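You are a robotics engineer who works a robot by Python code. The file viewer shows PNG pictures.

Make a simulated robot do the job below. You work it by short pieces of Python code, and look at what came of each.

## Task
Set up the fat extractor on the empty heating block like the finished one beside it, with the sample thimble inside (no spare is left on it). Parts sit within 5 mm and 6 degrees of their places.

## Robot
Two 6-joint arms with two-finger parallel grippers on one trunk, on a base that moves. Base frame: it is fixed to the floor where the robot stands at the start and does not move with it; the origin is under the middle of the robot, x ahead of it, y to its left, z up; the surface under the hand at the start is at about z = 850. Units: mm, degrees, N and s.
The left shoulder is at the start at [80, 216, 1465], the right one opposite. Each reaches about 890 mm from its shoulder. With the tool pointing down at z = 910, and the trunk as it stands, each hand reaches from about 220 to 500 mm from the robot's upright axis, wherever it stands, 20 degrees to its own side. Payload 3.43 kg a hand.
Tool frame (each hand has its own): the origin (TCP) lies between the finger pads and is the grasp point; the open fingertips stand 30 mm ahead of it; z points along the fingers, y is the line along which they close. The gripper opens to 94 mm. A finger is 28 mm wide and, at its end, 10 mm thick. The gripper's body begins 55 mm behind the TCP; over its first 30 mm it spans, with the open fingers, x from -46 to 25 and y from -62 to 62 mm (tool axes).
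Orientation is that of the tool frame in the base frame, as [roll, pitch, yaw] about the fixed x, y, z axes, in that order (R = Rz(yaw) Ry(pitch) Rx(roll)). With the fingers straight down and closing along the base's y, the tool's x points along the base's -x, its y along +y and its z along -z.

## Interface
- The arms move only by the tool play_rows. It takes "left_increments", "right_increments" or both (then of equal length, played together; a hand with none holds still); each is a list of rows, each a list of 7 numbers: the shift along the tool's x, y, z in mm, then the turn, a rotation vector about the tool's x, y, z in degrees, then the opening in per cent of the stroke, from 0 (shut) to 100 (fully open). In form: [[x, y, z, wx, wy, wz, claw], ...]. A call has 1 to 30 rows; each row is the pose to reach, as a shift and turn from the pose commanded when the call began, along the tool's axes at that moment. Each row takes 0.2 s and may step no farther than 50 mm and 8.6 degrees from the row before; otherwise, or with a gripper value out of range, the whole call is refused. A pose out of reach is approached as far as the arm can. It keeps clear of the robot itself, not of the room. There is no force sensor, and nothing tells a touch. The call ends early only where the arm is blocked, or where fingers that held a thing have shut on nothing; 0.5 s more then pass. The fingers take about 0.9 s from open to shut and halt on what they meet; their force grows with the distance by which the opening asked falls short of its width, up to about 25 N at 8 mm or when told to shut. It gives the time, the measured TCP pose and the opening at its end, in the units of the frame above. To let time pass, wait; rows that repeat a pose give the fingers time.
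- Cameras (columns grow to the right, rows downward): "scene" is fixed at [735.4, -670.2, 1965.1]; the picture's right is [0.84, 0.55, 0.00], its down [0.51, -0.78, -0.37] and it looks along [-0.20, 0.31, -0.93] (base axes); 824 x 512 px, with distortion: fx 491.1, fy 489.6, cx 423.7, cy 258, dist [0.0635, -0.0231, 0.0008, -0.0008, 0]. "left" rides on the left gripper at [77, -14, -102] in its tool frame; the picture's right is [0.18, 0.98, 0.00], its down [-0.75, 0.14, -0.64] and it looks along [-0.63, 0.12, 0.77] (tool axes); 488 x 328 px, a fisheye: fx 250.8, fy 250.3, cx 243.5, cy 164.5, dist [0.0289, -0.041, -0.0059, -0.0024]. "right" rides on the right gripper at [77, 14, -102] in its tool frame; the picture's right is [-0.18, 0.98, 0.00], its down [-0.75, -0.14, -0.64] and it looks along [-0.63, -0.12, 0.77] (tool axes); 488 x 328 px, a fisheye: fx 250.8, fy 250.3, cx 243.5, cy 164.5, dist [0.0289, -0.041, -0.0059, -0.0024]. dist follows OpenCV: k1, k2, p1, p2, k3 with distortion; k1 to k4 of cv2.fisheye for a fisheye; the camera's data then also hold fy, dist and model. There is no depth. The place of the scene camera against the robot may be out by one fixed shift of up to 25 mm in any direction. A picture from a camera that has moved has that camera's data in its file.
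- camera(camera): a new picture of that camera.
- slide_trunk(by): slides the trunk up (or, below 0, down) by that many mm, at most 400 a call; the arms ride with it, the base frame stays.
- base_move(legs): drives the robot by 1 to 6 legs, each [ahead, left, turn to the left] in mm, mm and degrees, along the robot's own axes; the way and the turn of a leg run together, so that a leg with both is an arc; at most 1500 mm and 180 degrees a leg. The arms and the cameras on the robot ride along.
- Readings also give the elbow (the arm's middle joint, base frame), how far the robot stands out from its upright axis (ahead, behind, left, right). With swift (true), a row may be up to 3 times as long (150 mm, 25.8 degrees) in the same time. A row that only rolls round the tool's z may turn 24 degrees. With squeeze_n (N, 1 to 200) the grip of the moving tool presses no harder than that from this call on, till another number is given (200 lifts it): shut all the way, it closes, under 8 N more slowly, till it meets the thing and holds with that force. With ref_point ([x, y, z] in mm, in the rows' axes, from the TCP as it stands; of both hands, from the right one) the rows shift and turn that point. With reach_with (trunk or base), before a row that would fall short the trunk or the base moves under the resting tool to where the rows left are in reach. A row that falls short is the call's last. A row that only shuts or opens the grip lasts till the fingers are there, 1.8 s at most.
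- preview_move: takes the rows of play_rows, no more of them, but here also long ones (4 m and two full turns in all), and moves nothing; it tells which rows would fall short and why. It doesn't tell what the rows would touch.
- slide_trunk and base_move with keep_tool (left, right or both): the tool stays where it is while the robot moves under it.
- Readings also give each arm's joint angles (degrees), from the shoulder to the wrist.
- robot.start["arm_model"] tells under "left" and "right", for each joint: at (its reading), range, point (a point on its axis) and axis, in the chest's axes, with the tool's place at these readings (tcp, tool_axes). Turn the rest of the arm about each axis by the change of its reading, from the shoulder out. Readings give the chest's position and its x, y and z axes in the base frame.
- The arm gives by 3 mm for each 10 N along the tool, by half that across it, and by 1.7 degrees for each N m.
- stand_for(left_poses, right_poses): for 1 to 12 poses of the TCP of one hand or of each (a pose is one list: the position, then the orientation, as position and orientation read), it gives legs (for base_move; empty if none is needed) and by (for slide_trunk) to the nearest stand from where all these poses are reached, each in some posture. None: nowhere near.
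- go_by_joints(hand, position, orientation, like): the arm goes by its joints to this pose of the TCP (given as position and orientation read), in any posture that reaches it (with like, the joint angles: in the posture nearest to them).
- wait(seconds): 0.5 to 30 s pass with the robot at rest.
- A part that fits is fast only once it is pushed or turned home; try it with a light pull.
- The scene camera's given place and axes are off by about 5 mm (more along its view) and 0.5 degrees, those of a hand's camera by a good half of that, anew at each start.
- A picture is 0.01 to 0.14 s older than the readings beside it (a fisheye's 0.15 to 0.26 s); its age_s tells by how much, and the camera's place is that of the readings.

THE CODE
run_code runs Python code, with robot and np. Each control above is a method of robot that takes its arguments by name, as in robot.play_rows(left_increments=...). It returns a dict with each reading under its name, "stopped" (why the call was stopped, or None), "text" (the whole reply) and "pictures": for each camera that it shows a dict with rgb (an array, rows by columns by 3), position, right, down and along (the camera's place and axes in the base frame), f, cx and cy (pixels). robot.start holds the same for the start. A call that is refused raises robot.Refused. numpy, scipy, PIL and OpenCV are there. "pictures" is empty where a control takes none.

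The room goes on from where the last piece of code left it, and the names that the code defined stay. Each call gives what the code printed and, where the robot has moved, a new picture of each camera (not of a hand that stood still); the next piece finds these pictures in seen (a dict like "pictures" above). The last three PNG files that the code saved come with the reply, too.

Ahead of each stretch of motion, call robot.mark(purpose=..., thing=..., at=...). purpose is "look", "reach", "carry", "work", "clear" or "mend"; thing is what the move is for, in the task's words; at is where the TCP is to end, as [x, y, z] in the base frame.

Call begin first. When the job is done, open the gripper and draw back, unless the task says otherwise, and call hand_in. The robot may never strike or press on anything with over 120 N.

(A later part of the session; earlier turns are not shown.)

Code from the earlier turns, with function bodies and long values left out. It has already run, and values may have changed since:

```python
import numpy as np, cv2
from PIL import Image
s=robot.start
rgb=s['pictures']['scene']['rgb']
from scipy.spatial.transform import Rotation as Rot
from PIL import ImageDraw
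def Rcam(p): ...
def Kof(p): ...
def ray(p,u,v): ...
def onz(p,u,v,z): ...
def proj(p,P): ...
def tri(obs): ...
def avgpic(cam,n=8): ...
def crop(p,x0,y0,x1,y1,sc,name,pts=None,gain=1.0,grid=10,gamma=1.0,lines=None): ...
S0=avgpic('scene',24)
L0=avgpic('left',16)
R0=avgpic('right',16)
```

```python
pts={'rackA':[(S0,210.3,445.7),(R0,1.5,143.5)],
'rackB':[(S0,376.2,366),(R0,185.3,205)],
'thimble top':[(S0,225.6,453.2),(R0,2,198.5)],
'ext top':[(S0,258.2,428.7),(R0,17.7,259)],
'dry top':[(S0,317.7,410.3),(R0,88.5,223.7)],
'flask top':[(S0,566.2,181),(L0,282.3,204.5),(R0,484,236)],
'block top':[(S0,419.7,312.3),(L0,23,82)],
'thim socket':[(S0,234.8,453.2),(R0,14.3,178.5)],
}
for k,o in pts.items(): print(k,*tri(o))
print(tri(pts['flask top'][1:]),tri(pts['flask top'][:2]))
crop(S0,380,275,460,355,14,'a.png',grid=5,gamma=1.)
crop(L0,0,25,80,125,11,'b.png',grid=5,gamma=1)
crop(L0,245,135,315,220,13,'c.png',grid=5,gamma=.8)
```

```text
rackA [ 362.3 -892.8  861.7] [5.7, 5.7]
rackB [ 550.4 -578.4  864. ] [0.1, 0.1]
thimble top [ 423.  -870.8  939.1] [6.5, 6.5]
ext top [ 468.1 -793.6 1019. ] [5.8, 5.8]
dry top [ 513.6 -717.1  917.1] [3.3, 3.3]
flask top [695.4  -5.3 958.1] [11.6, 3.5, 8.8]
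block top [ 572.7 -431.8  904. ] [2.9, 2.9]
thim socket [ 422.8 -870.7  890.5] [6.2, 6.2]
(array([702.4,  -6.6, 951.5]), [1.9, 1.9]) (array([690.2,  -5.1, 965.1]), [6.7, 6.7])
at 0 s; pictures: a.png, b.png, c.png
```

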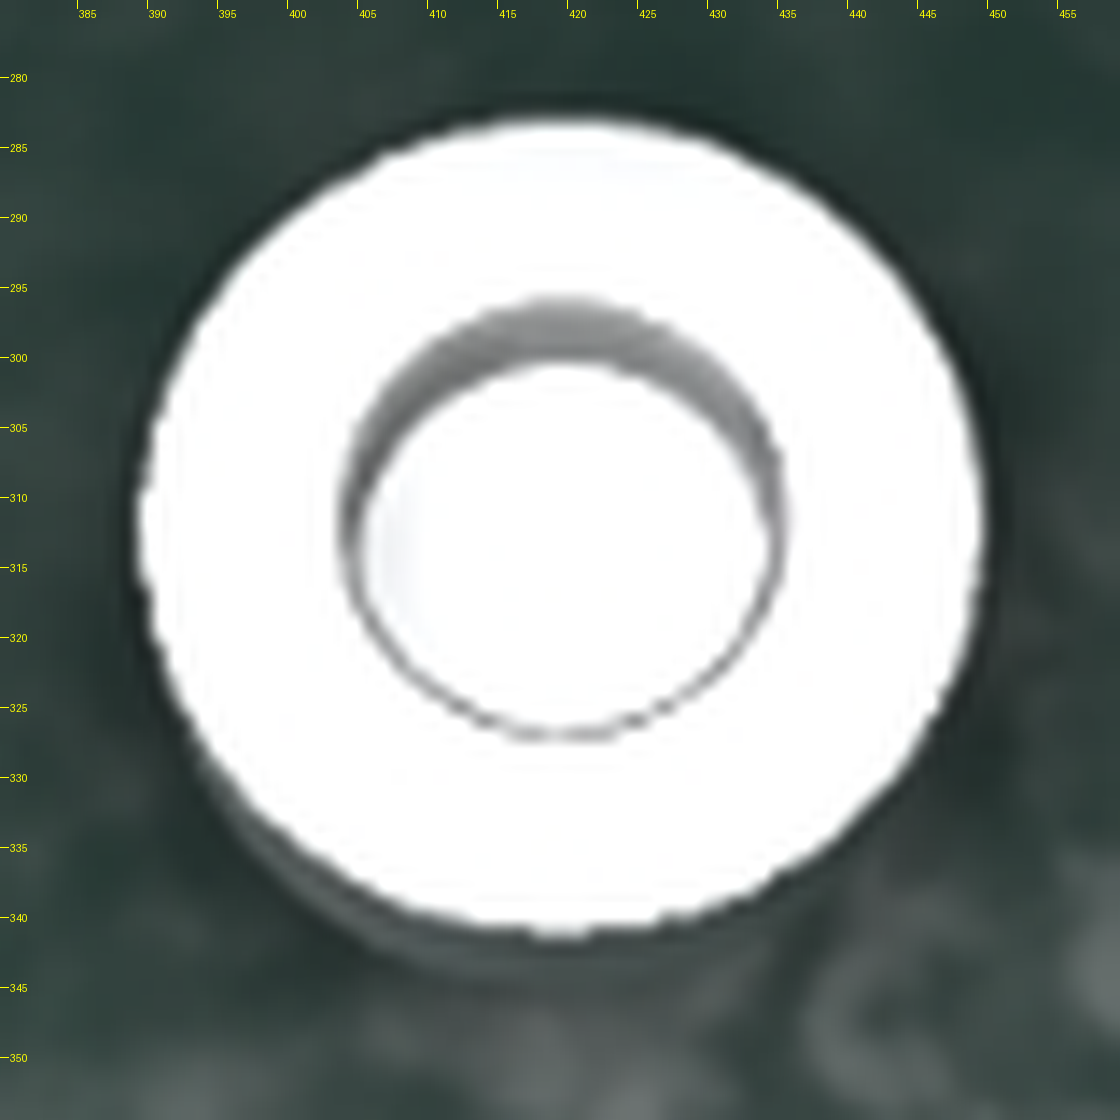

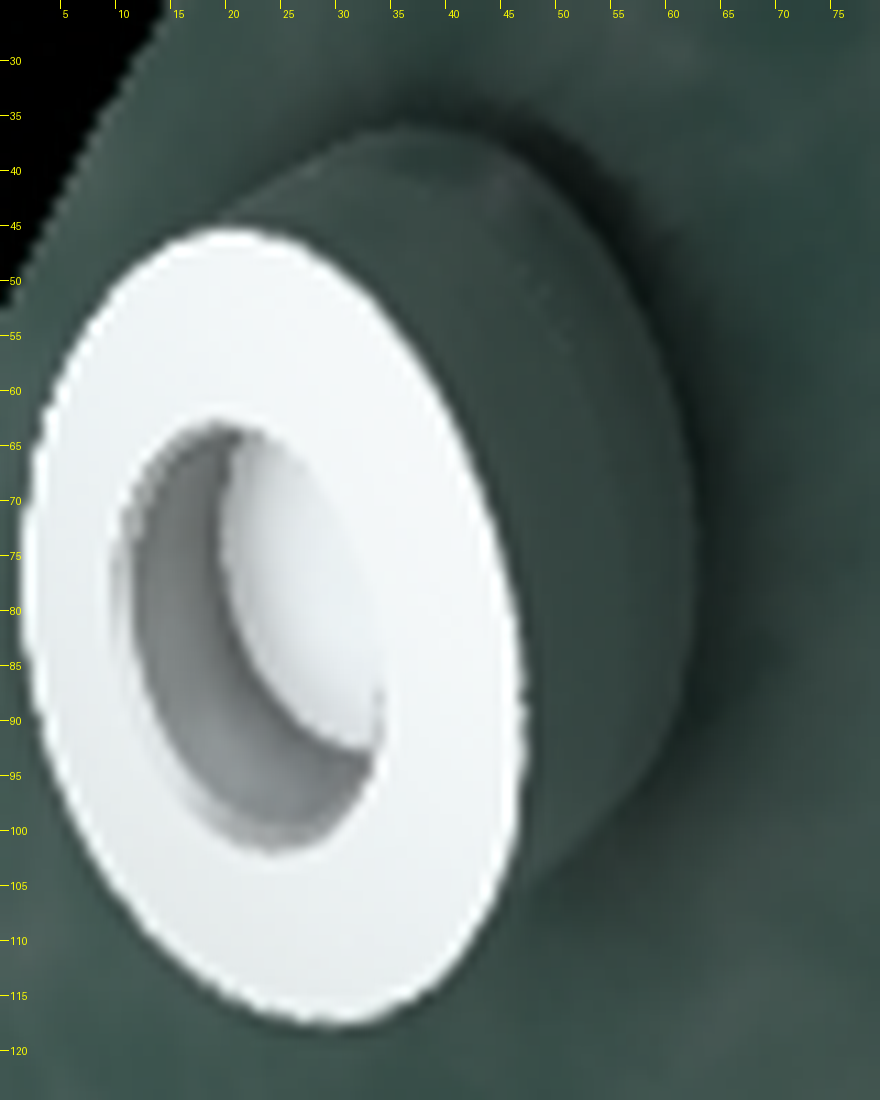

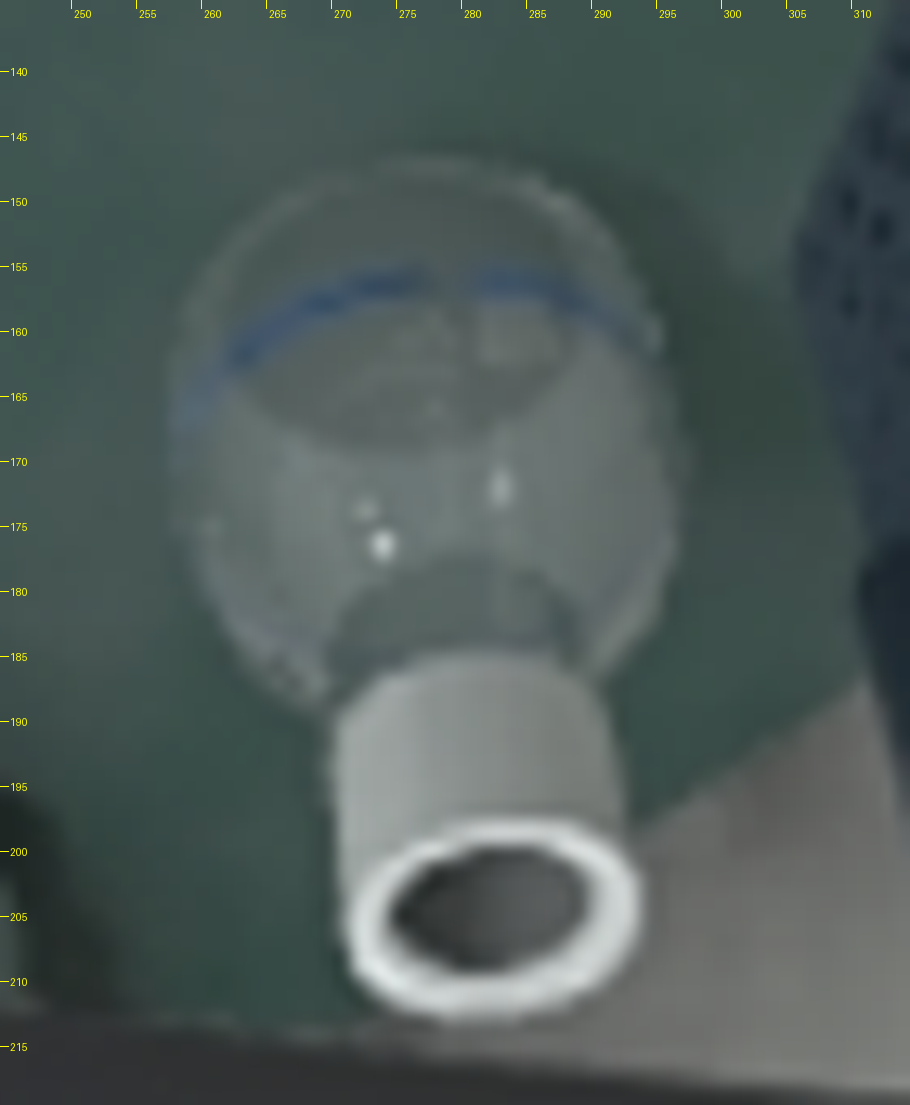

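```python
from scipy.optimize import least_squares
from scipy.ndimage import map_coordinates, gaussian_filter1d
S0['cam']='scene';L0['cam']='left';R0['cam']='right'
def circ(x,y,z,r,a0=0,a1=360,n=120):
    a=np.radians(np.linspace(a0,a1,n)); return np.c_[x+r*np.cos(a),y+r*np.sin(a),np.full(n,z*1.)]
def gray(p): return p['rgb'].astype(float).mean(2)
def snap(p,uv,w=2.5,sign=0,thr=3,img=None):
    # sub-pixel edge along the normals of polyline uv; sign +1: brighter outside (away from centroid)
    g=gray(p) if img is None else img; uv=np.array(uv,float); t=np.gradient(uv,axis=0); n=np.c_[t[:,1],-t[:,0]]; n/=np.linalg.norm(n,axis=1)[:,None]
    if np.sum(n*(uv-uv.mean(0)))<0: n=-n
    s=np.arange(-w-1,w+1.01,.1); out=[]
    for q,m in zip(uv,n):
        pr=map_coordinates(g,[q[1]+s*m[1],q[0]+s*m[0]],order=1,mode='nearest'); d=gaussian_filter1d(pr,6,order=1)*10
        d=np.abs(d) if sign==0 else d*sign
        i=np.argmax(d[10:-10])+10
        if d[i]>thr and 10<i<len(s)-11: out.append(q+s[i]*m)
    return np.array(out).reshape(-1,2)
def ell(pts,n=48):
    (cx,cy),(A,B),an=cv2.fitEllipse(np.array(pts,np.float32)); a=np.linspace(0,2*np.pi,n,endpoint=False); c,s=np.cos(np.radians(an)),np.sin(np.radians(an))
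    return np.c_[cx+A/2*np.cos(a)*c-B/2*np.sin(a)*s,cy+A/2*np.cos(a)*s+B/2*np.sin(a)*c]
from scipy.interpolate import splprep,splev
def arc(pts,n=20):
    pts=np.array(pts,float); tck,_=splprep(pts.T,s=0,k=min(2,len(pts)-1)); return np.array(splev(np.linspace(0,1,n),tck)).T
V={};PRI={}
def var(n,v,s=None):
    V[n]=float(v)
    if s: PRI[n]=(float(v),s)
for c,(st,sr) in dict(scene=(14,.4),left=(2,.25),right=(2,.25)).items():
    for i in range(3): var(f'{c}_t{i}',0,st); var(f'{c}_r{i}',0,sr)
def cor(p,V_=None):
    W=V if V_ is None else V_; c=p['cam']; R=Rcam(p); U,_,Vt=np.linalg.svd(R); R=U@Vt
    q=dict(p); q['position']=p['position']+R@np.array([W[f'{c}_t{i}'] for i in range(3)])
    R2=R@Rot.from_rotvec(np.radians([W[f'{c}_r{i}'] for i in range(3)])).as_matrix()
    if 'id' in p and f"{p['id']}_t0" in W:
        q['position']=q['position']+np.array([W[f"{p['id']}_t{i}"] for i in range(3)])
        R2=Rot.from_rotvec(np.radians([W[f"{p['id']}_r{i}"] for i in range(3)])).as_matrix()@R2
    q['right'],q['down'],q['along']=R2.T; return q
def ev(e,W): return eval(e,{'np':np},W) if isinstance(e,str) else e
def sdist(P,C):
    d=P[:,None]-C[None,:-1]; t=C[1:]-C[:-1]; L=(t**2).sum(1)+1e-12; s=np.clip((d*t).sum(2)/L,0,1); e=d-s[...,None]*t; D=np.linalg.norm(e,axis=2); i=D.argmin(1); k=np.arange(len(P))
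    return D[k,i]*np.sign(t[i,0]*d[k,i,1]-t[i,1]*d[k,i,0])
OBS={}
def resid1(o,W,q=None):
    kind,p,e,uv,sg=o; q=cor(p,W) if q is None else q; a=ev(e,W)
    if kind=='pt': return (proj(q,a)[0]-uv)/sg
    if kind=='circ': return sdist(uv,proj(q,circ(*a,n=181)))/sg/np.sqrt(max(1,len(uv)/8))
    if kind=='sil':
        out=[]
        for u,v in uv:
            o_,d=ray(q,u,v); n=np.array([-d[1],d[0]]);n/=np.linalg.norm(n); w=np.array(a[:2])-o_[:2]
            out.append((abs(n@w)-a[2])/(np.linalg.norm(w)/np.hypot(d[0],d[1]))*p['f'])
        return np.array(out)/sg/np.sqrt(max(1,len(uv)/4))
def solve(keys=None,free=None,show=True):
    keys=list(OBS) if keys is None else keys; names=list(V) if free is None else free
    def f(x):
        W=dict(V);W.update(zip(names,x)); cs={}
        for k in keys:
            p=OBS[k][1]
            if id(p) not in cs: cs[id(p)]=cor(p,W)
        return np.concatenate([resid1(OBS[k],W,cs[id(OBS[k][1])]) for k in keys]+[np.array([(W[n]-PRI[n][0])/PRI[n][1] if n in PRI else (W[n]-V[n])/300 for n in names])])
    r=least_squares(f,[V[n] for n in names],loss='soft_l1',f_scale=1.5,diff_step=None,max_nfev=40,x_scale='jac'); V.update(zip(names,map(float,r.x)))
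    sd=np.sqrt(np.diag(np.linalg.pinv(r.jac.T@r.jac)))
    if show:
        print(', '.join(f'{n}={V[n]:.2f}±{s:.1f}' for n,s in zip(names,sd)))
        print({k:round(float(np.sqrt(np.mean(resid1(OBS[k],V)**2))),1) for k in keys})
for n,v in dict(bx=572,by=-432,bz=900,br=69,bri=36,fx=700,fy=-6,fz=951,fr=16,gx=842,gy=-80,Ax=362,Ay=-893,Bx=550,By=-578,rz=856,tx=423,ty=-871,tz=939,ex=468,ey=-794,ez=1019,dx=514,dy=-717,dz=917,bfz=870,bfr=32).items(): var(n,v)
var('z0',850,2)
e=snap(S0,ell([(389.3,312),(419.5,282.6),(450,312),(419.5,341.5),(398,291.5),(441,333)]),sign=-1);OBS['S0 bt']=('circ',S0,'bx,by,bz,br+.5',e,.3)
e=snap(L0,ell([(1.5,78),(20,45.2),(47.3,90),(30,117.5),(10,51),(38,58),(10,106)]),sign=-1);OBS['L0 bt']=('circ',L0,'bx,by,bz,br',e,.3)
e=snap(L0,arc([(42,36.8),(50,41.5),(56.5,50.5),(61,62),(63,76)]),sign=-1,thr=1,w=1.5);OBS['L0 bb']=('circ',L0,'bx,by,z0,br',e,.4)
e=snap(L0,ell([(9.5,78),(19.5,62.7),(34.3,87),(24,102),(15,96),(27,67),(12,68)]),sign=1,w=1.2);OBS['L0 bi']=('circ',L0,'bx,by,bz,bri',e,.6)
e=snap(L0,arc([(20.6,66),(19.6,74),(22,84),(27,91),(32,93)]),sign=-1,w=1.5);OBS['L0 bf']=('circ',L0,'bx,by,bfz,bfr',e,.4)
e=snap(R0,arc([(249,206),(265,197),(290,192),(305,193.5),(316,197)]),sign=-1);OBS['R0 bt']=('circ',R0,'bx,by,bz,br',e,.5)
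e=snap(R0,arc([(245,184),(265,171),(285,167.5),(305,170),(320,180)]),sign=-1,thr=1);OBS['R0 bb']=('circ',R0,'bx,by,z0,br',e,.6)
e=snap(S0,ell([(559,181),(566,174.7),(573.4,181.5),(567,187.4),(561,176.5),(571.5,185.7)],24),sign=-1,w=1.2);OBS['S0 ft']=('circ',S0,'fx,fy,fz,fr',e,.4)
e=snap(L0,ell([(271.3,207),(283,197.5),(293.7,203.5),(281,212.8),(274.5,200.7),(290.5,209.7)],24),sign=-1,w=1.2);OBS['L0 ft']=('circ',L0,'fx,fy,fz,fr',e,.3)
e=snap(S0,ell([(569.2,248),(595,225.3),(628,255),(603,278.3),(577,232),(580,269),(620,272)]),sign=-1,thr=15,w=1.5);e=e[~((e[:,0]>604)&(e[:,1]<243))];OBS['S0 gt']=('circ',S0,'gx,gy,bz,br',e,.3)
e=snap(S0,arc([(564.2,256),(568,270),(580,281),(595,284.8),(606,283)]),sign=-1,thr=1,w=1.5);OBS['S0 gb']=('circ',S0,'gx,gy,z0,br',e,.4)
e=snap(L0,arc([(184,198),(195,189),(211,185.5),(230,189),(243,200)]),sign=-1,thr=1);OBS['L0 gb']=('circ',L0,'gx,gy,z0,br',e,.4)
e=snap(L0,arc([(201,204.5),(212,203.7),(222,205),(230,208)],10),sign=-1,thr=1,w=1.5);OBS['L0 gt']=('circ',L0,'gx,gy,bz,br',e,.5)
for k,ex,os_ in [('A','Ax,Ay,rz',pts['rackA']),('B','Bx,By,rz',pts['rackB']),('t','tx,ty,tz',pts['thimble top']),('e','ex,ey,ez',pts['ext top']),('d','dx,dy,dz',pts['dry top'])]:
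    for p,u,v in os_: OBS[p['cam']+'0 '+k]=('pt',p,ex,np.array([u,v]),.5 if p is S0 else 1.2)
solve()
def over(p,names=None):
    return np.concatenate([o[3].reshape(-1,2) for k,o in OBS.items() if o[1] is p])
q=cor(S0)
for n,(u,v) in dict(flasktop=(607,240.5),exttop=(634.3,209.7),extsockbot=(629.3,215.8),condtop=(662.5,177),orangetop=(672.7,165.5),orangebot=(667.3,172.8)).items():
    zs=np.arange(850,1400,.5);uv=proj(q,np.c_[np.full(len(zs),V['gx']),np.full(len(zs),V['gy']),zs]);d=np.linalg.norm(uv-[u,v],axis=1);print(n,zs[d.argmin()],d.min())
crop(R0,400,180,488,328,8,'a.png',grid=10,gamma=.8)
crop(L0,0,0,488,328,3,'b.png',pts=over(L0),grid=20)
```

```text
scene_t0=8.41±5.6, scene_r0=0.01±0.3, scene_t1=16.77±5.9, scene_r1=-0.18±0.3, scene_t2=4.34±7.0, scene_r2=-0.02±0.2, left_t0=0.82±1.8, left_r0=-0.18±0.2, left_t1=-0.24±1.7, left_r1=0.12±0.2, left_t2=1.90±1.9, left_r2=-0.01±0.2, right_t0=-1.06±1.9, right_r0=0.04±0.2, right_t1=-0.33±1.6, right_r1=-0.08±0.2, right_t2=-0.84±1.7, right_r2=0.06±0.2, bx=581.14±2.3, by=-440.89±2.1, bz=896.97±1.7, br=66.05±0.4, bri=35.67±0.5, fx=702.49±3.1, fy=-3.96±2.6, fz=951.27±1.7, fr=16.59±0.2, gx=847.35±3.7, gy=-94.35±2.4, Ax=368.73±2.7, Ay=-904.49±5.0, Bx=562.08±2.5, By=-587.16±2.9, rz=852.09±2.9, tx=430.26±2.6, ty=-882.24±4.7, tz=932.70±3.4, ex=477.12±2.5, ey=-804.75±4.1, ez=1014.96±2.8, dx=523.77±2.5, dy=-728.17±3.6, dz=908.80±2.9, bfz=868.66±2.8, bfr=33.31±2.2, z0=851.26±1.8
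{'S0 bt': 0.2, 'L0 bt': 0.2, 'L0 bb': 0.2, 'L0 bi': 0.2, 'L0 bf': 0.2, 'R0 bt': 0.2, 'R0 bb': 0.2, 'S0 ft': 0.2, 'L0 ft': 0.4, 'S0 gt': 0.2, 'S0 gb': 0.1, 'L0 gb': 0.3, 'L0 gt': 0.3, 'scene0 A': 0.1, 'right0 A': 0.4, 'scene0 B': 0.1, 'right0 B': 0.2, 'scene0 t': 0.0, 'right0 t': 0.1, 'scene0 e': 0.1, 'right0 e': 0.2, 'scene0 d': 0.1, 'right0 d': 0.1}
flasktop 957.5 0.5682037040520236
exttop 1106.0 0.2681040839209706
extsockbot 1080.5 0.044351637883818726
condtop 1225.0 0.6163383951345727
orangetop 1261.0 0.5510214712548582
orangebot 1240.0 0.22418376977169768
at 0 s; pictures: a.png, b.png
```

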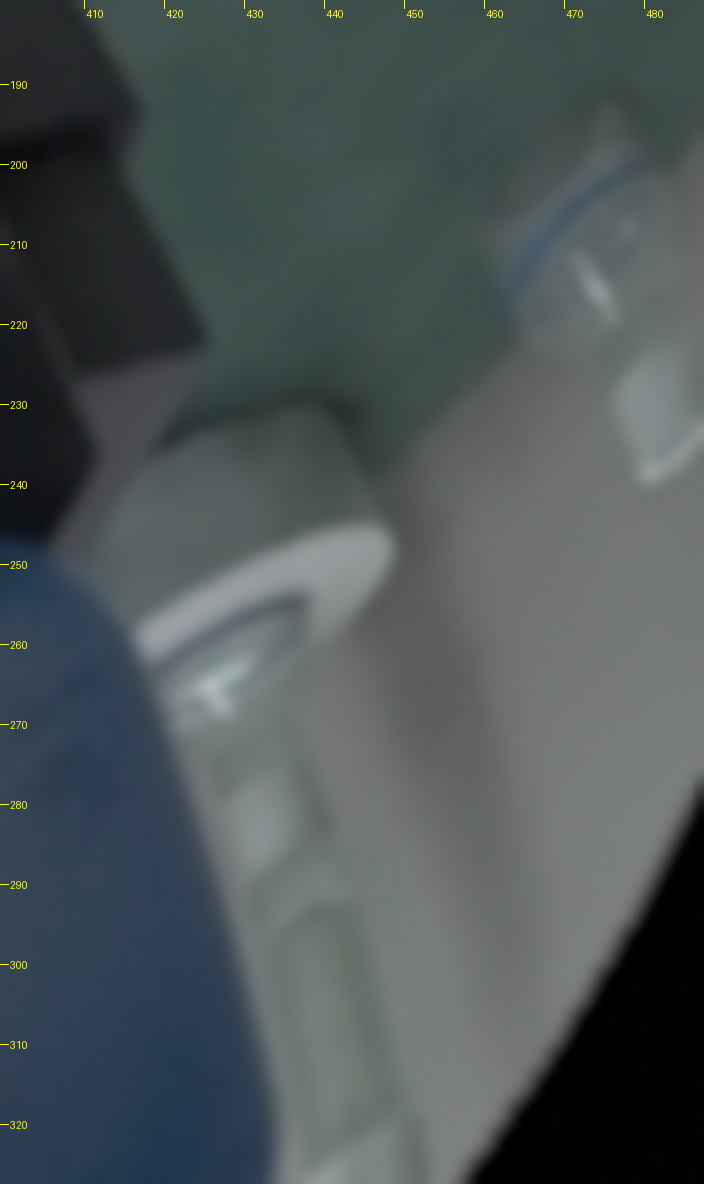

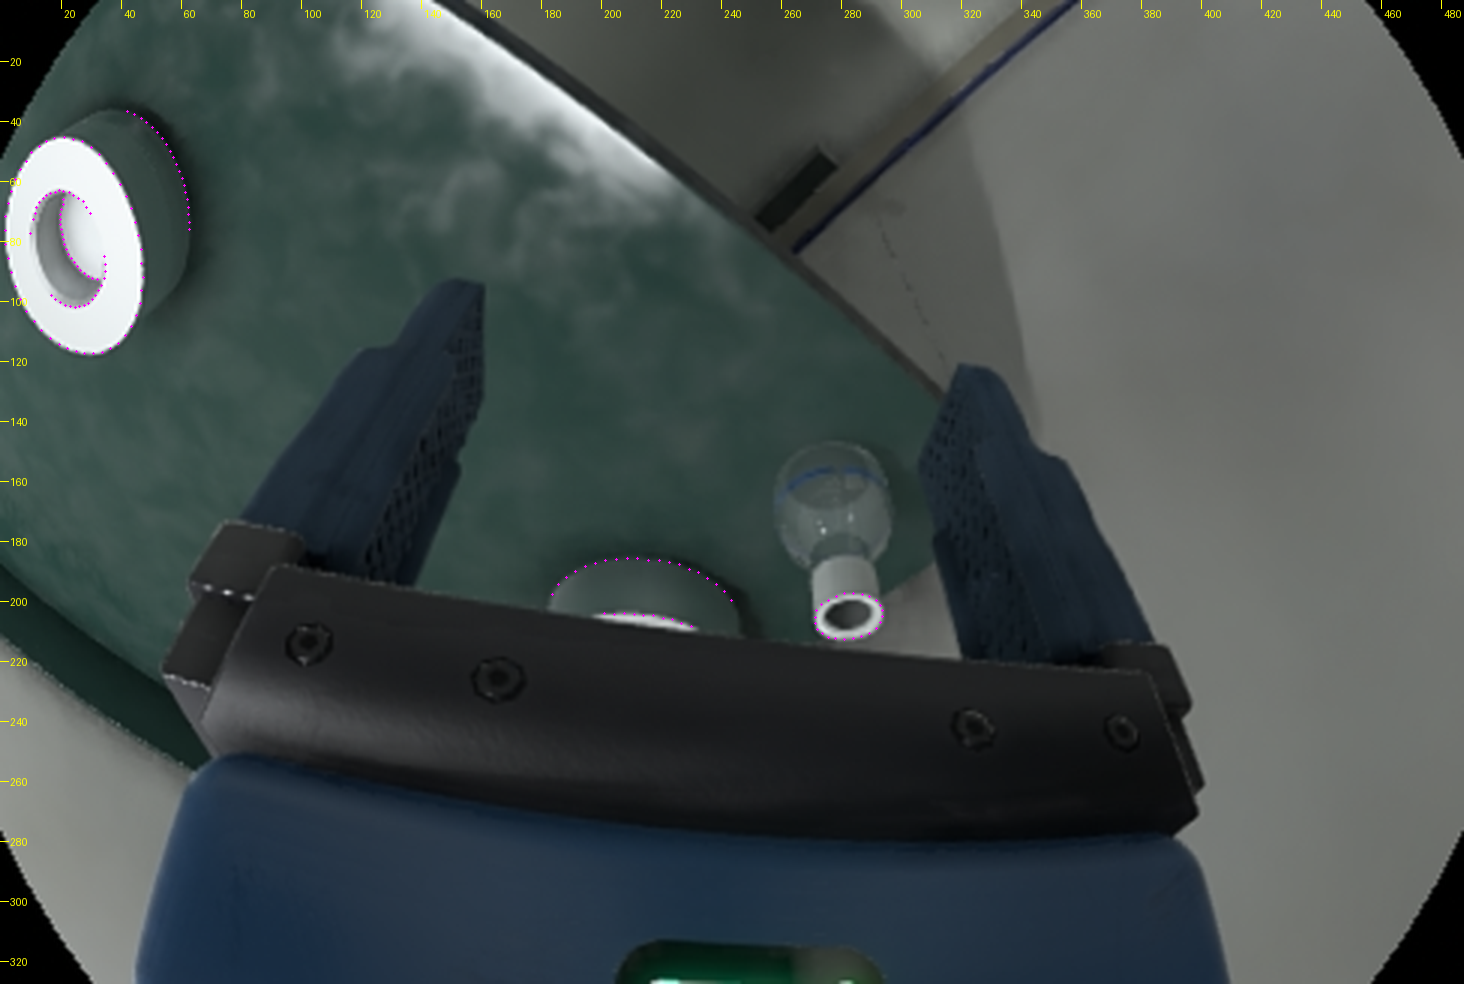

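```python
from scipy.spatial.transform import Slerp
from scipy.interpolate import PchipInterpolator
def ori(psi,th):
    p,t=np.radians([psi,th]); z=np.array([np.cos(t)*np.cos(p),np.cos(t)*np.sin(p),-np.sin(t)]); y=np.array([-np.sin(p),np.cos(p),0]); return np.c_[np.cross(y,z),y,z]
def meas(r,h): return np.array(r[h+'_position'],float),Rot.from_euler('xyz',r[h+'_orientation'],degrees=True).as_matrix()
CMD={h:[*meas(robot.start,h),100.] for h in('left','right')}
LOG=[]
def path(h,wps,v=35.,w=6.,n=None,blend=25.):
    # wps: list of (pos,R,grip); corners rounded; eased timing
    P=[CMD[h][0]]+[np.array(a[0],float) for a in wps]; Rs=[CMD[h][1]]; G=[CMD[h][2]]
    for a in wps: Rs.append(Rs[-1] if a[1] is None else a[1]); G.append(G[-1] if a[2] is None else a[2])
    Rr=Rot.from_matrix(Rs); c=[max(np.linalg.norm(P[i+1]-P[i])/v,np.degrees((Rr[i].inv()*Rr[i+1]).magnitude())/w,1e-3) for i in range(len(wps))]
    T=np.r_[0,np.cumsum(c)]; N=n or int(min(30,max(2,np.ceil(T[-1]*1.25+1))))
    tt=np.linspace(0,1,401); vv=np.minimum(1,np.minimum(tt,1-tt)/.25+.08); ss=np.r_[0,np.cumsum(vv[1:]+vv[:-1])]; s=np.interp(np.arange(1,N+1)/N,tt,ss/ss[-1])*T[-1]
    sl=Slerp(T,Rr); out=[]; P=np.array(P)
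    for x in s:
        b=max(0,min(blend/v,x,T[-1]-x)); xs=np.clip(np.linspace(x-b,x+b,15),0,T[-1])
        out.append((np.array([np.interp(xs,T,P[:,k]).mean() for k in range(3)]),sl(xs).mean().as_matrix(),float(np.interp(x,T,G))))
    return out
def torows(h,ps):
    p0,R0_=CMD[h][:2]; return [[*map(float,R0_.T@(p-p0)),*map(float,Rot.from_matrix(R0_.T@R).as_rotvec(degrees=True)),float(g)] for p,R,g in ps]
def rep(r,hs):
    print('stopped:',r['stopped'],'t',r['time'],'chest',r.get('chest position'))
    for h in hs:
        p,R=meas(r,h); print(h,'pos',p,'meas-cmd',p-CMD[h][0],'rot',np.round(Rot.from_matrix(R@CMD[h][1].T).as_rotvec(degrees=True),2).tolist(),'grip',r[h+'_grip_width'],'q',r[h+'_joint angles'])
def play(pl,**kw):
    global last
    r=robot.play_rows(**{h+'_increments':torows(h,ps) for h,ps in pl.items()},**kw)
    for h,ps in pl.items(): CMD[h]=list(ps[-1])
    last=r; LOG.append(r); rep(r,pl)
    if r['stopped']: print(r['text'])
    return r
def prev(pl): return robot.preview_move(**{h+'_increments':torows(h,ps) for h,ps in pl.items()})
def shot(cam,id_,n=8):
    p=avgpic(cam,n); p['cam']=cam
    if cam!='scene':
        p['id']=id_; p['tcp']=meas(last,cam); p['cmd']=(CMD[cam][0].copy(),CMD[cam][1].copy())
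        for i in range(3): var(f'{id_}_t{i}',0,.5); var(f'{id_}_r{i}',0,.1)
        t,R=p['tcp']; print(id_,'cam in tool',R.T@(p['position']-t),np.round(Rot.from_matrix(R.T@Rcam(p)).as_rotvec(degrees=True),2).tolist())
    return p
for p,h,i in((L0,'left','L0'),(R0,'right','R0')):
    p['tcp']=meas(robot.start,h);t,R=p['tcp'];print(i,R.T@(p['position']-t),np.round(Rot.from_matrix(R.T@Rcam(p)).as_rotvec(degrees=True),2).tolist())
Rf=ori(-20,45); gf=np.array([V['fx'],V['fy'],938.])
pl={'left':path('left',[(gf-95*Rf[:,2],Rf,70)])}
print(len(pl['left']),prev(pl)['text'])
pv=prev({'left':path('left',[(gf-95*Rf[:,2],Rf,70),(gf,Rf,70)])});print(pv)
```

```text
L0 [ 75.5 -14.7 -99.8] [-33.18, -27.55, 76.01]
R0 [  76.1   12.6 -101.8] [-28.91, -34.82, 96.15]
12 every row is in reach
{'stopped': None, 'text': 'every row is in reach', 'every row is in reach': '', 'pictures': {}}
at 0 s; pictures: scene
```

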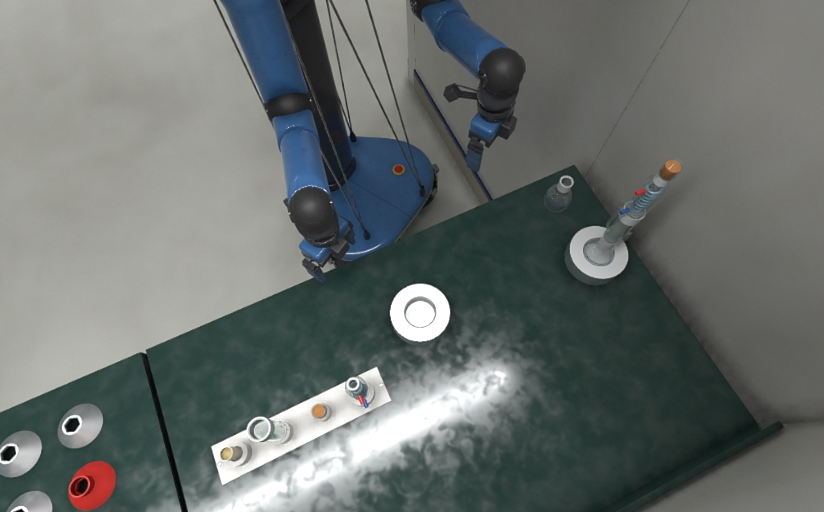

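```python
robot.mark(purpose='reach',thing='flask',at=gf.tolist())
r=play(pl)
L1=shot('left','L1',12);S1=shot('scene','S1')
crop(L1,0,0,488,328,3,'a.png',grid=20,gamma=.8,pts=np.r_[proj(cor(L1),circ(V['fx'],V['fy'],V['fz'],V['fr'],n=30)),proj(cor(L1),circ(V['gx'],V['gy'],V['bz'],V['br'],n=40))])
```

```text
stopped: None t 3.0 chest [-0.0, 0.6, 1464.9]
left pos [ 640.7   20.  1003.1] meas-cmd [ 1.3  1.  -2.1] rot [-0.2, -0.14, 0.06] grip 64.8 q [-18.9, 15.0, 0.0, 85.9, 1.0, -55.7, -1.2]
L1 cam in tool [  76.9  -13.9 -100.4] [-33.18, -27.55, 76.03]
at 3 s; pictures: scene, left, a.png
```

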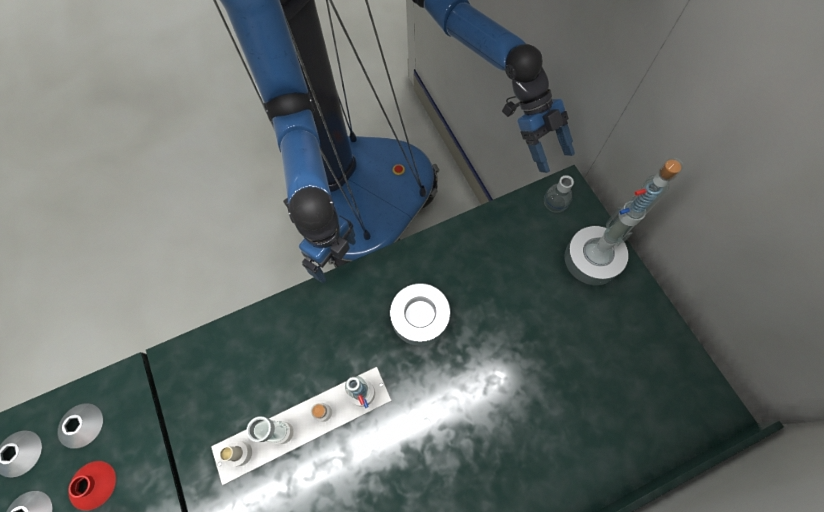

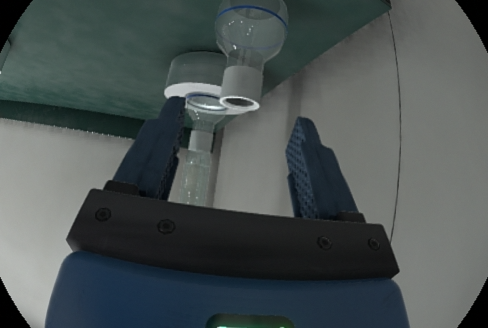

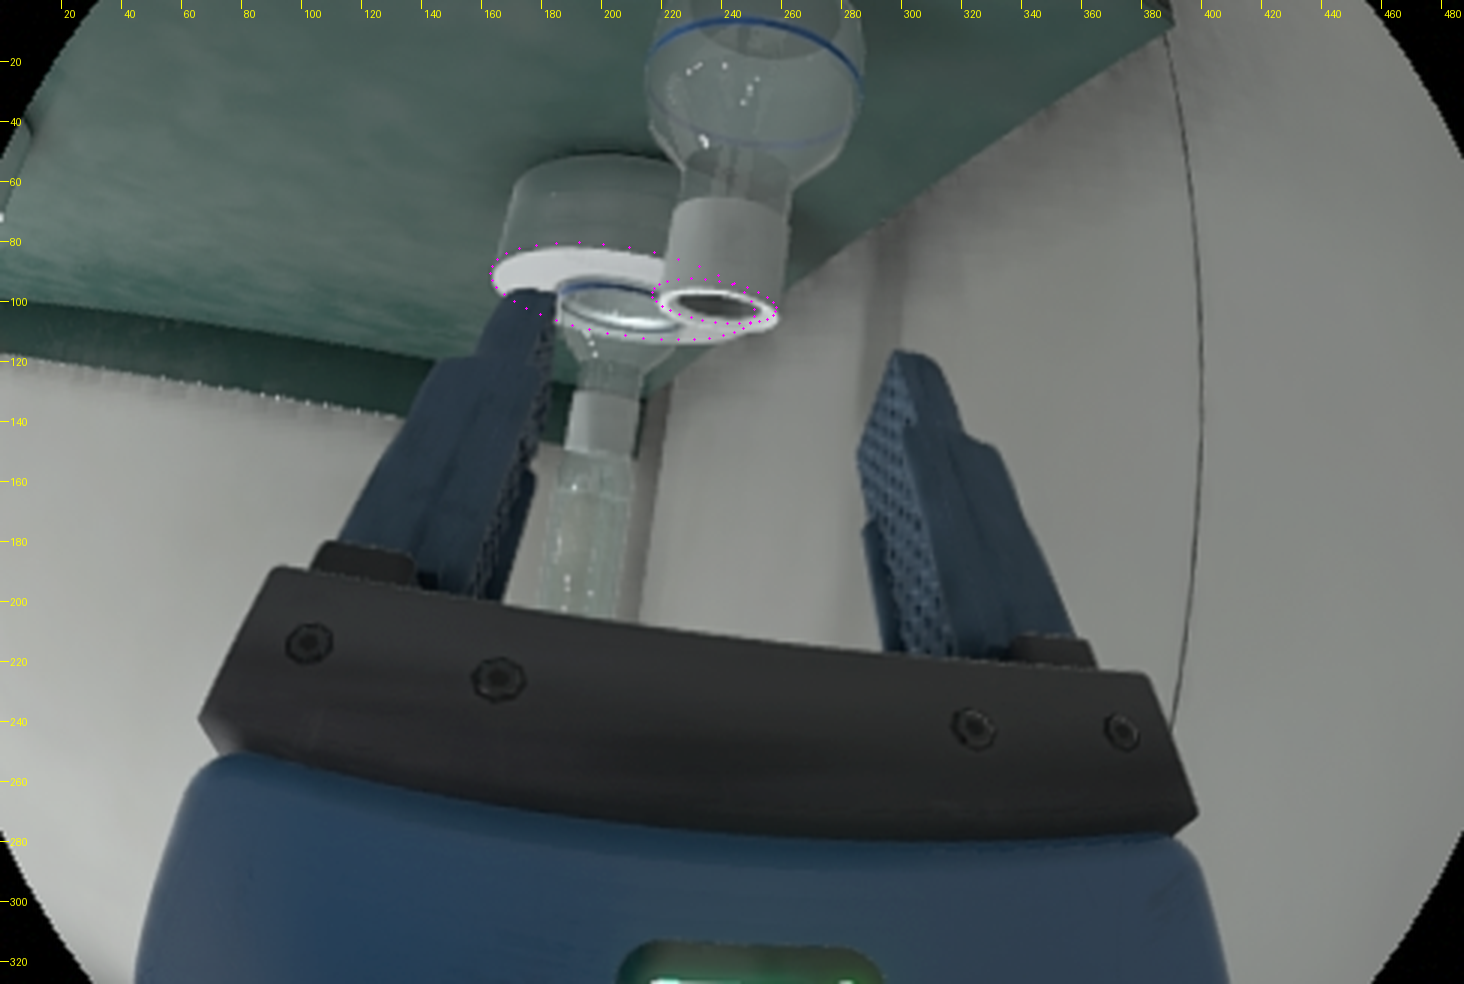

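```python
crop(L1,155,0,295,125,9,'a.png',grid=10,gamma=.9)
def stretch(p,x0,y0,x1,y1,sc,name,lo=1,hi=99,**k):
    a=p['rgb'].astype(float); l,h=np.percentile(a[y0:y1,x0:x1],[lo,hi]); crop(np.clip((a-l)/(h-l)*255,0,255),x0,y0,x1,y1,sc,name,**k)
L1['rgb']=avgpic('left',30)['rgb']
stretch(L1,172,110,222,210,12,'b.png',lo=20,grid=10)
stretch(S0,595,195,650,255,18,'c.png',grid=5)
```

```text
at 3 s; pictures: a.png, b.png, c.png
```

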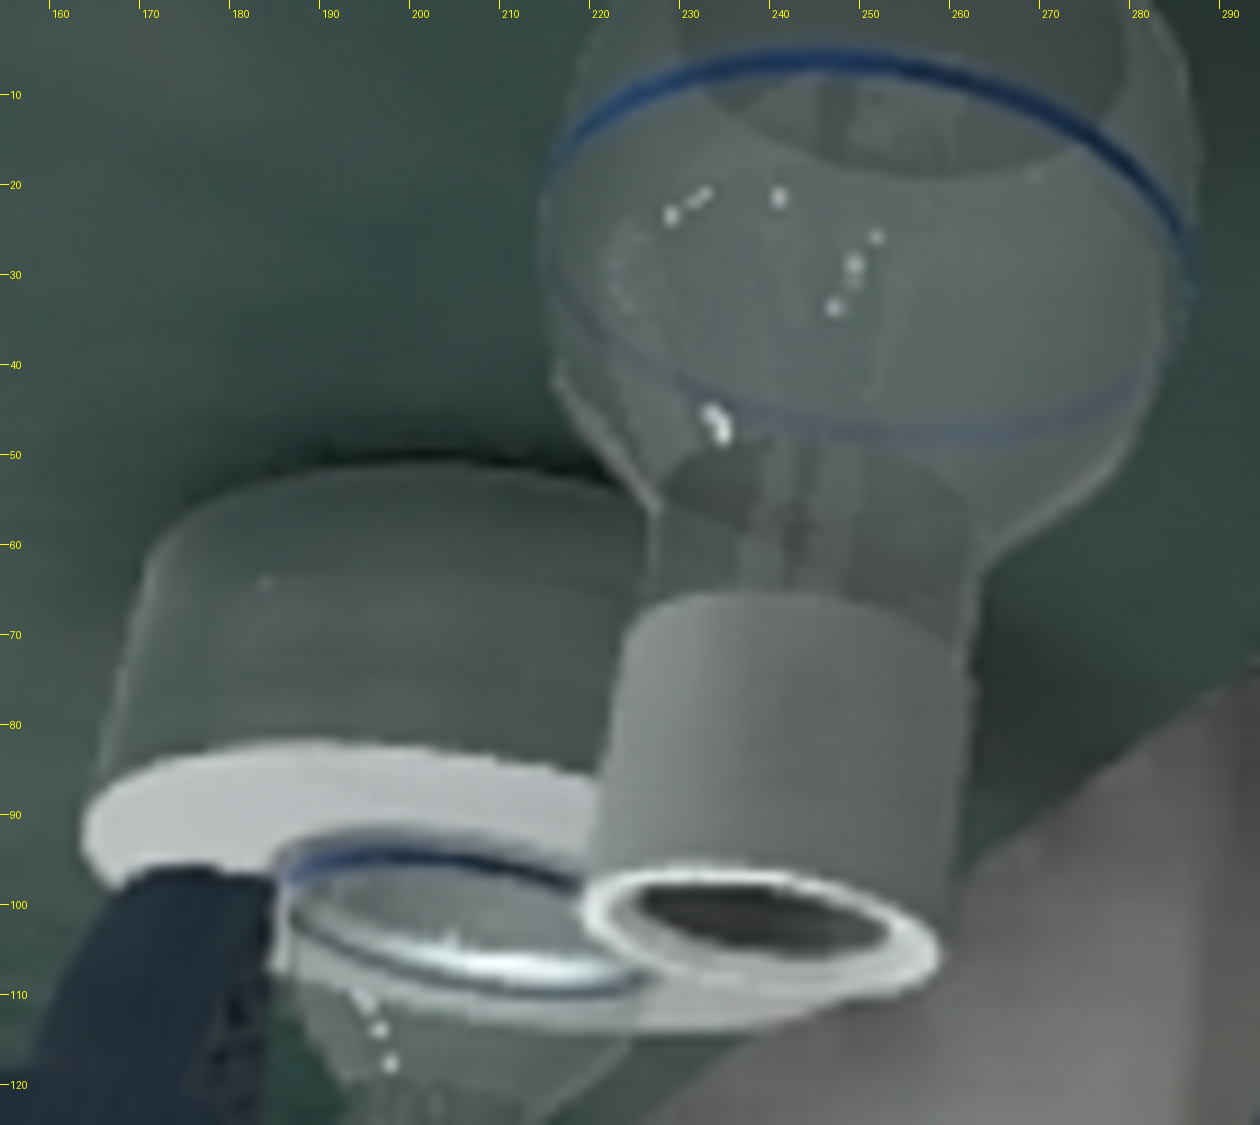

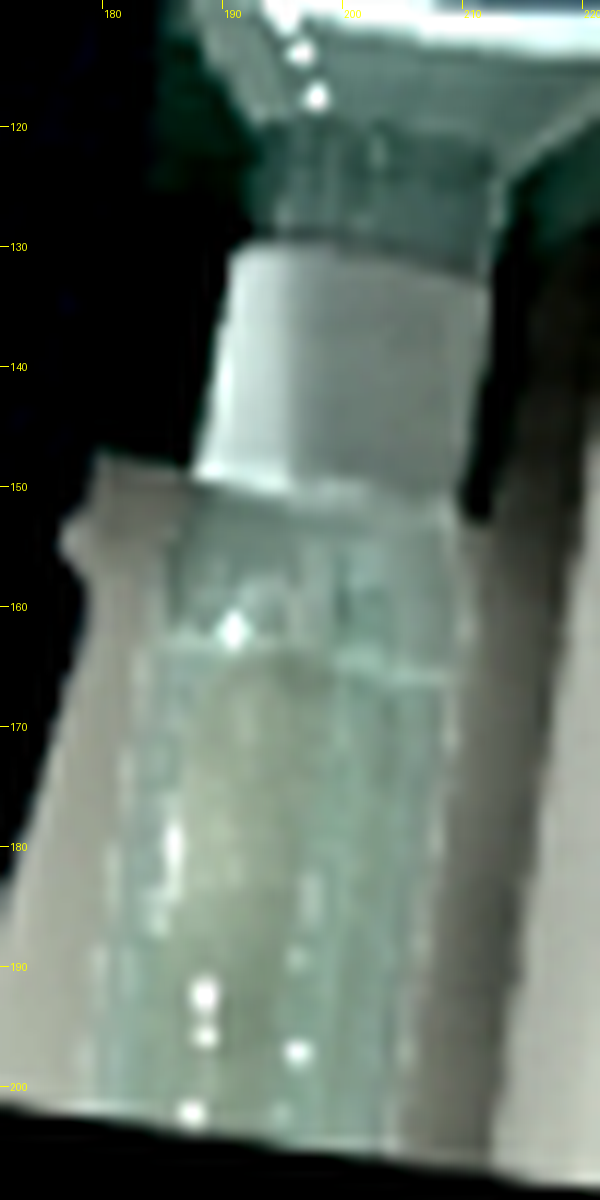

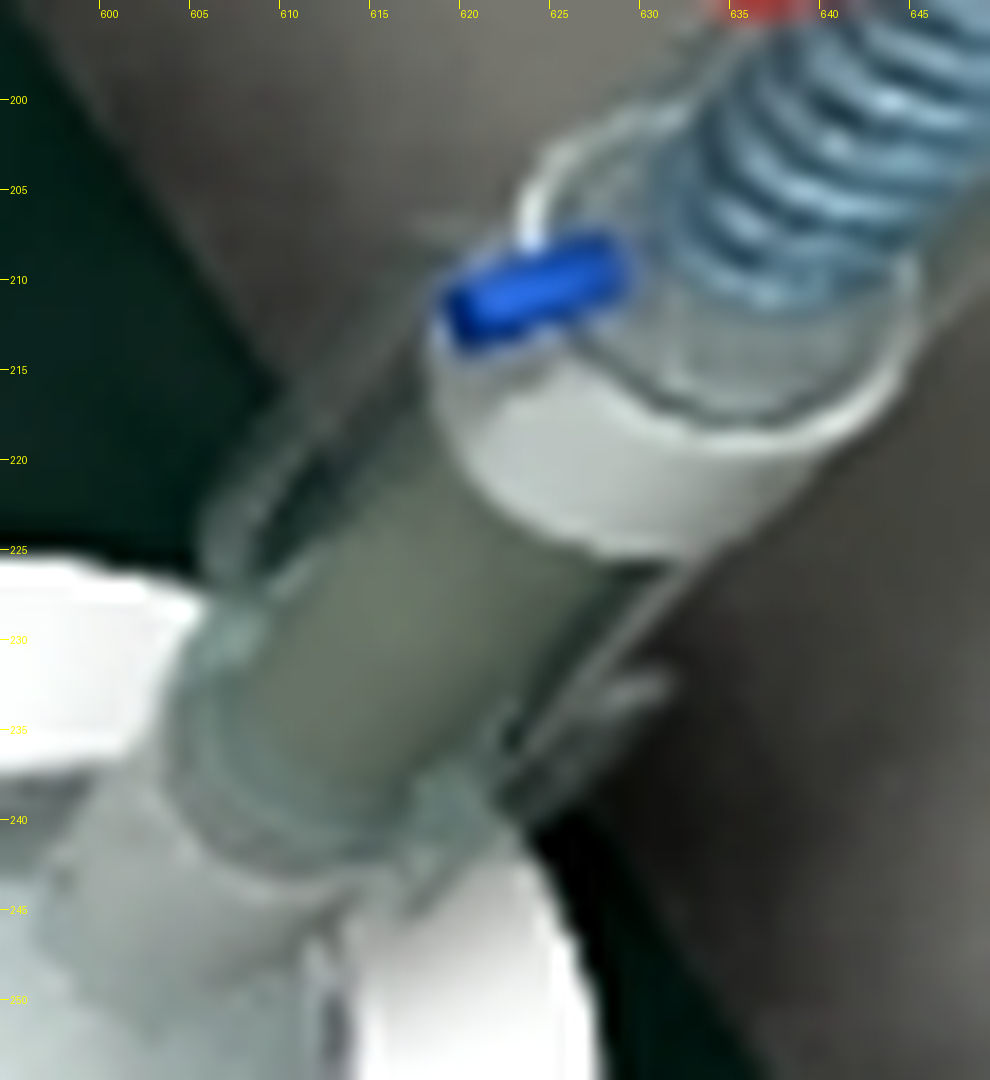

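```python
for n,v in dict(fsz=927,flz=881,flr=31,fri=12).items(): var(n,v)
OBS['L1 ft']=('circ',L1,'fx,fy,fz,fr',np.r_[snap(L1,arc([(222,97.3),(232,95.8),(245,97.4),(255,101.3),(259,106),(253,110)]),sign=-1,w=1.2),[[219.3,100.7]]],.3)
OBS['L1 fs']=('circ',L1,'fx,fy,fsz,fr',snap(L1,arc([(225,68.5),(231,65.8),(240,65.2),(250,66.6),(258,70)]),sign=-1,w=1.2),.3)
OBS['L0 fs']=('circ',L0,'fx,fy,fsz,fr',snap(L0,arc([(271.5,188.7),(276,185.8),(281,184.7),(287,185.5)],10),sign=-1,w=1.2),.3)
def line(a,b,n=8): return np.linspace(a,b,n)
OBS['L1 fsil']=('sil',L1,'fx,fy,fr',np.r_[snap(L1,line((223.6,72),(222,83)),w=1.5),snap(L1,line((262.7,78),(260.8,94)),w=1.5)],.3)
OBS['L1 fl']=('circ',L1,'fx,fy,flz,flr',np.array([(219,14),(226,9.8),(235,7),(245,6.2),(256,7.2),(268,11),(279,17.7),(285,25),(278,43.7),(270,46.7),(260,47.9),(250,47.4),(240,45.6),(224,38)]),.4)
OBS['L0 fl']=('circ',L0,'fx,fy,flz,flr',np.array([(263,161.5),(269,158),(274,156.6),(283,156.3),(288,157.7)]),.4)
OBS['L1 gt']=('circ',L1,'gx,gy,bz,br',np.r_[snap(L1,arc([(165,96),(164.5,89.5),(175,83.8),(192,81.8),(207,83.2),(219,85.5)]),sign=-1,w=1.5),snap(L1,line((226,114),(236,114),5),w=1.5)],.3)
OBS['L1 gb']=('circ',L1,'gx,gy,z0,br',snap(L1,arc([(173,58.5),(185,52.5),(200,51),(212,51.7),(221,53)]),sign=-1,w=1.5,thr=1),.4)
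for p,i in((L0,'L0'),(R0,'R0')):
    p['id']=i
    for k in range(3): var(f'{i}_t{k}',0,.5); var(f'{i}_r{k}',0,.1)
solve()
def toolcam(p):
    q=dict(cor(p)); t,R=p['tcp']; q['position']=R.T@(q['position']-t)
    for k in('right','down','along'): q[k]=R.T@q[k]
    return q
def ony(p,u,v,y):
    o,d=ray(toolcam(p),u,v); return o+d*(y-o[1])/d[1]
for uv in[(298,116.5),(285.3,151),(305,145),(319,217),(299,215)]: print(uv,ony(L1,*uv,32.4))
for uv in[(185,97),(182.5,134)]: print(uv,ony(L1,*uv,-32.4))
def axh(p,x,y,u,v):
    zs=np.arange(840,1400,.25);uv=proj(cor(p),np.c_[np.full(len(zs),x),np.full(len(zs),y),zs]);d=np.linalg.norm(uv-[u,v],axis=1);return zs[d.argmin()],round(d.min(),1)
for n,uv in dict(blue=(206.5,102.3),sockbot=(201.5,132.3),ftop=(198.8,151),floor=(196.5,164.6)).items(): print(n,axh(L1,V['gx'],V['gy'],*uv))
crop(L1,140,85,330,225,7,'a.png',gamma=.6)
```

```text
scene_t0=8.51±5.5, scene_r0=0.05±0.3, scene_t1=16.87±5.7, scene_r1=-0.21±0.3, scene_t2=1.88±5.1, scene_r2=-0.11±0.2, left_t0=0.66±1.8, left_r0=-0.17±0.1, left_t1=-1.07±1.3, left_r1=0.20±0.2, left_t2=-0.09±1.2, left_r2=-0.11±0.1, right_t0=-1.02±1.8, right_r0=0.05±0.2, right_t1=-0.17±1.5, right_r1=-0.08±0.2, right_t2=-1.36±1.7, right_r2=0.05±0.2, bx=580.77±1.3, by=-440.93±2.0, bz=897.66±1.3, br=66.16±0.3, bri=35.71±0.5, fx=701.70±1.3, fy=-2.79±1.9, fz=951.98±1.1, fr=16.32±0.1, gx=846.87±1.7, gy=-93.30±1.9, Ax=368.60±2.6, Ay=-905.62±4.3, Bx=561.87±1.8, By=-587.37±2.6, rz=852.26±2.7, tx=430.22±2.4, ty=-883.32±4.0, tz=932.86±3.3, ex=477.11±2.2, ey=-805.63±3.4, ez=1015.38±2.7, dx=523.71±2.0, dy=-728.75±3.1, dz=909.04±2.8, bfz=869.21±2.5, bfr=33.40±2.2, z0=851.86±1.4, L1_t0=-0.11±0.5, L1_r0=-0.02±0.1, L1_t1=-0.18±0.5, L1_r1=0.04±0.1, L1_t2=-0.28±0.5, L1_r2=-0.02±0.1, fsz=926.09±1.1, flz=878.86±1.2, flr=32.29±0.3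, fri=12.00±300.0, L0_t0=0.16±0.5, L0_r0=0.05±0.1, L0_t1=0.24±0.5, L0_r1=-0.06±0.1, L0_t2=0.12±0.5, L0_r2=0.02±0.1, R0_t0=-0.07±0.5, R0_r0=-0.00±0.1, R0_t1=-0.05±0.5, R0_r1=0.01±0.1, R0_t2=0.05±0.5, R0_r2=-0.01±0.1
{'S0 bt': 0.2, 'L0 bt': 0.2, 'L0 bb': 0.2, 'L0 bi': 0.2, 'L0 bf': 0.2, 'R0 bt': 0.2, 'R0 bb': 0.2, 'S0 ft': 0.4, 'L0 ft': 0.5, 'S0 gt': 0.2, 'S0 gb': 0.1, 'L0 gb': 0.3, 'L0 gt': 0.3, 'scene0 A': 0.1, 'right0 A': 0.4, 'scene0 B': 0.1, 'right0 B': 0.2, 'scene0 t': 0.0, 'right0 t': 0.1, 'scene0 e': 0.1, 'right0 e': 0.2, 'scene0 d': 0.1, 'right0 d': 0.2, 'L1 ft': 0.5, 'L1 fs': 0.4, 'L0 fs': 0.5, 'L1 fsil': 0.4, 'L1 fl': 0.4, 'L0 fl': 0.3, 'L1 gt': 0.3, 'L1 gb': 0.3}
(298, 116.5) [12.9 32.4 32.1]
(285.3, 151) [-14.3  32.4  32.9]
(305, 145) [10.1 32.4  6.3]
(319, 217) [  4.4  32.4 -37.1]
(299, 215) [-13.7  32.4 -21.7]
(185, 97) [ 22.8 -32.4  13. ]
(182.5, 134) [  0.7 -32.4  12.7]
blue (np.float64(900.75), np.float64(0.6))
sockbot (np.float64(947.0), np.float64(0.4))
ftop (np.float64(974.5), np.float64(0.2))
floor (np.float64(994.5), np.float64(0.4))
at 3 s; pictures: a.png
```

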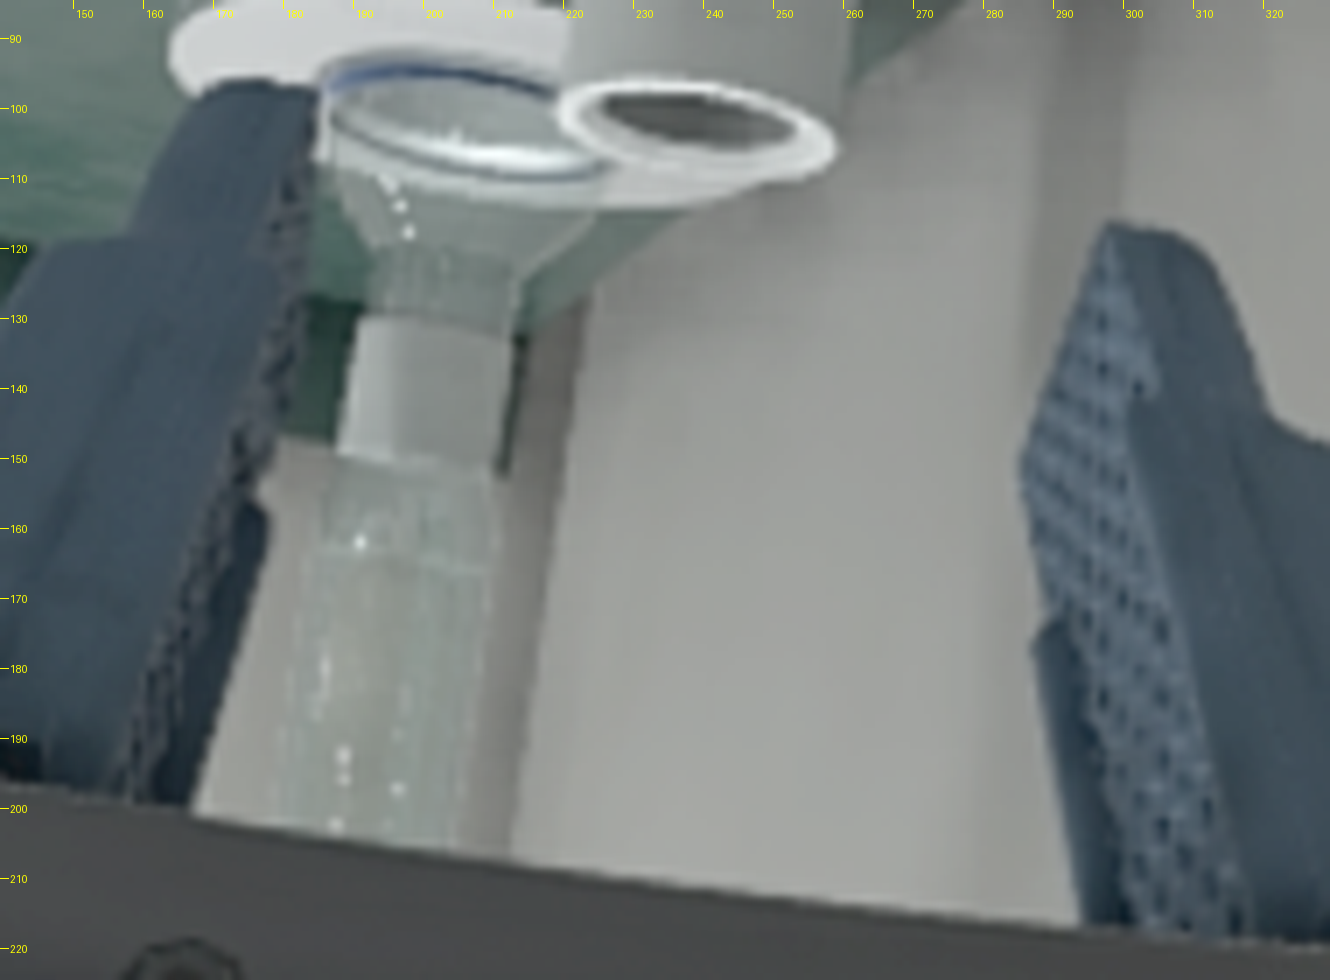

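```python
def toolpic(ps):
    q={k:v for k,v in ps[-1].items() if k!='id'}
    q['position']=np.mean([p['tcp'][1].T@(p['position']-p['tcp'][0]) for p in ps],0)
    for k in('right','down','along'): q[k]=np.mean([p['tcp'][1].T@p[k] for p in ps],0)
    return q
TL=toolpic([L0,L1])
print(proj(cor(TL),[(14,32.4,30),(-14,32.4,30),(14,-32.4,30),(-14,-32.4,30)]))
print(proj(cor(TL),[(14,47,30),(-14,47,30),(14,-47,30),(-14,-47,30)]))
TR=toolpic([R0])
print(proj(cor(TR),[(14,47,30),(-14,47,30),(14,-47,30),(-14,-47,30)]))
crop(L0,135,80,345,180,7,'a.png',gamma=.6,pts=proj(cor(TL),[(14,47,30),(-14,47,30),(14,-47,30),(-14,-47,30)]))
crop(R0,140,80,350,180,7,'b.png',gamma=.6,pts=proj(cor(TR),[(14,47,30),(-14,47,30),(14,-47,30),(-14,-47,30)]))
```

```text
[[299.8 115.4]
 [286.6 152.1]
 [190.1  96.8]
 [187.  137. ]]
[[322.  120. ]
 [307.2 155.4]
 [165.3  93.7]
 [164.6 133.8]]
[[323.2  92.1]
 [323.9 131.7]
 [169.1 118. ]
 [183.3 153.2]]
at 3 s; pictures: a.png, b.png
```

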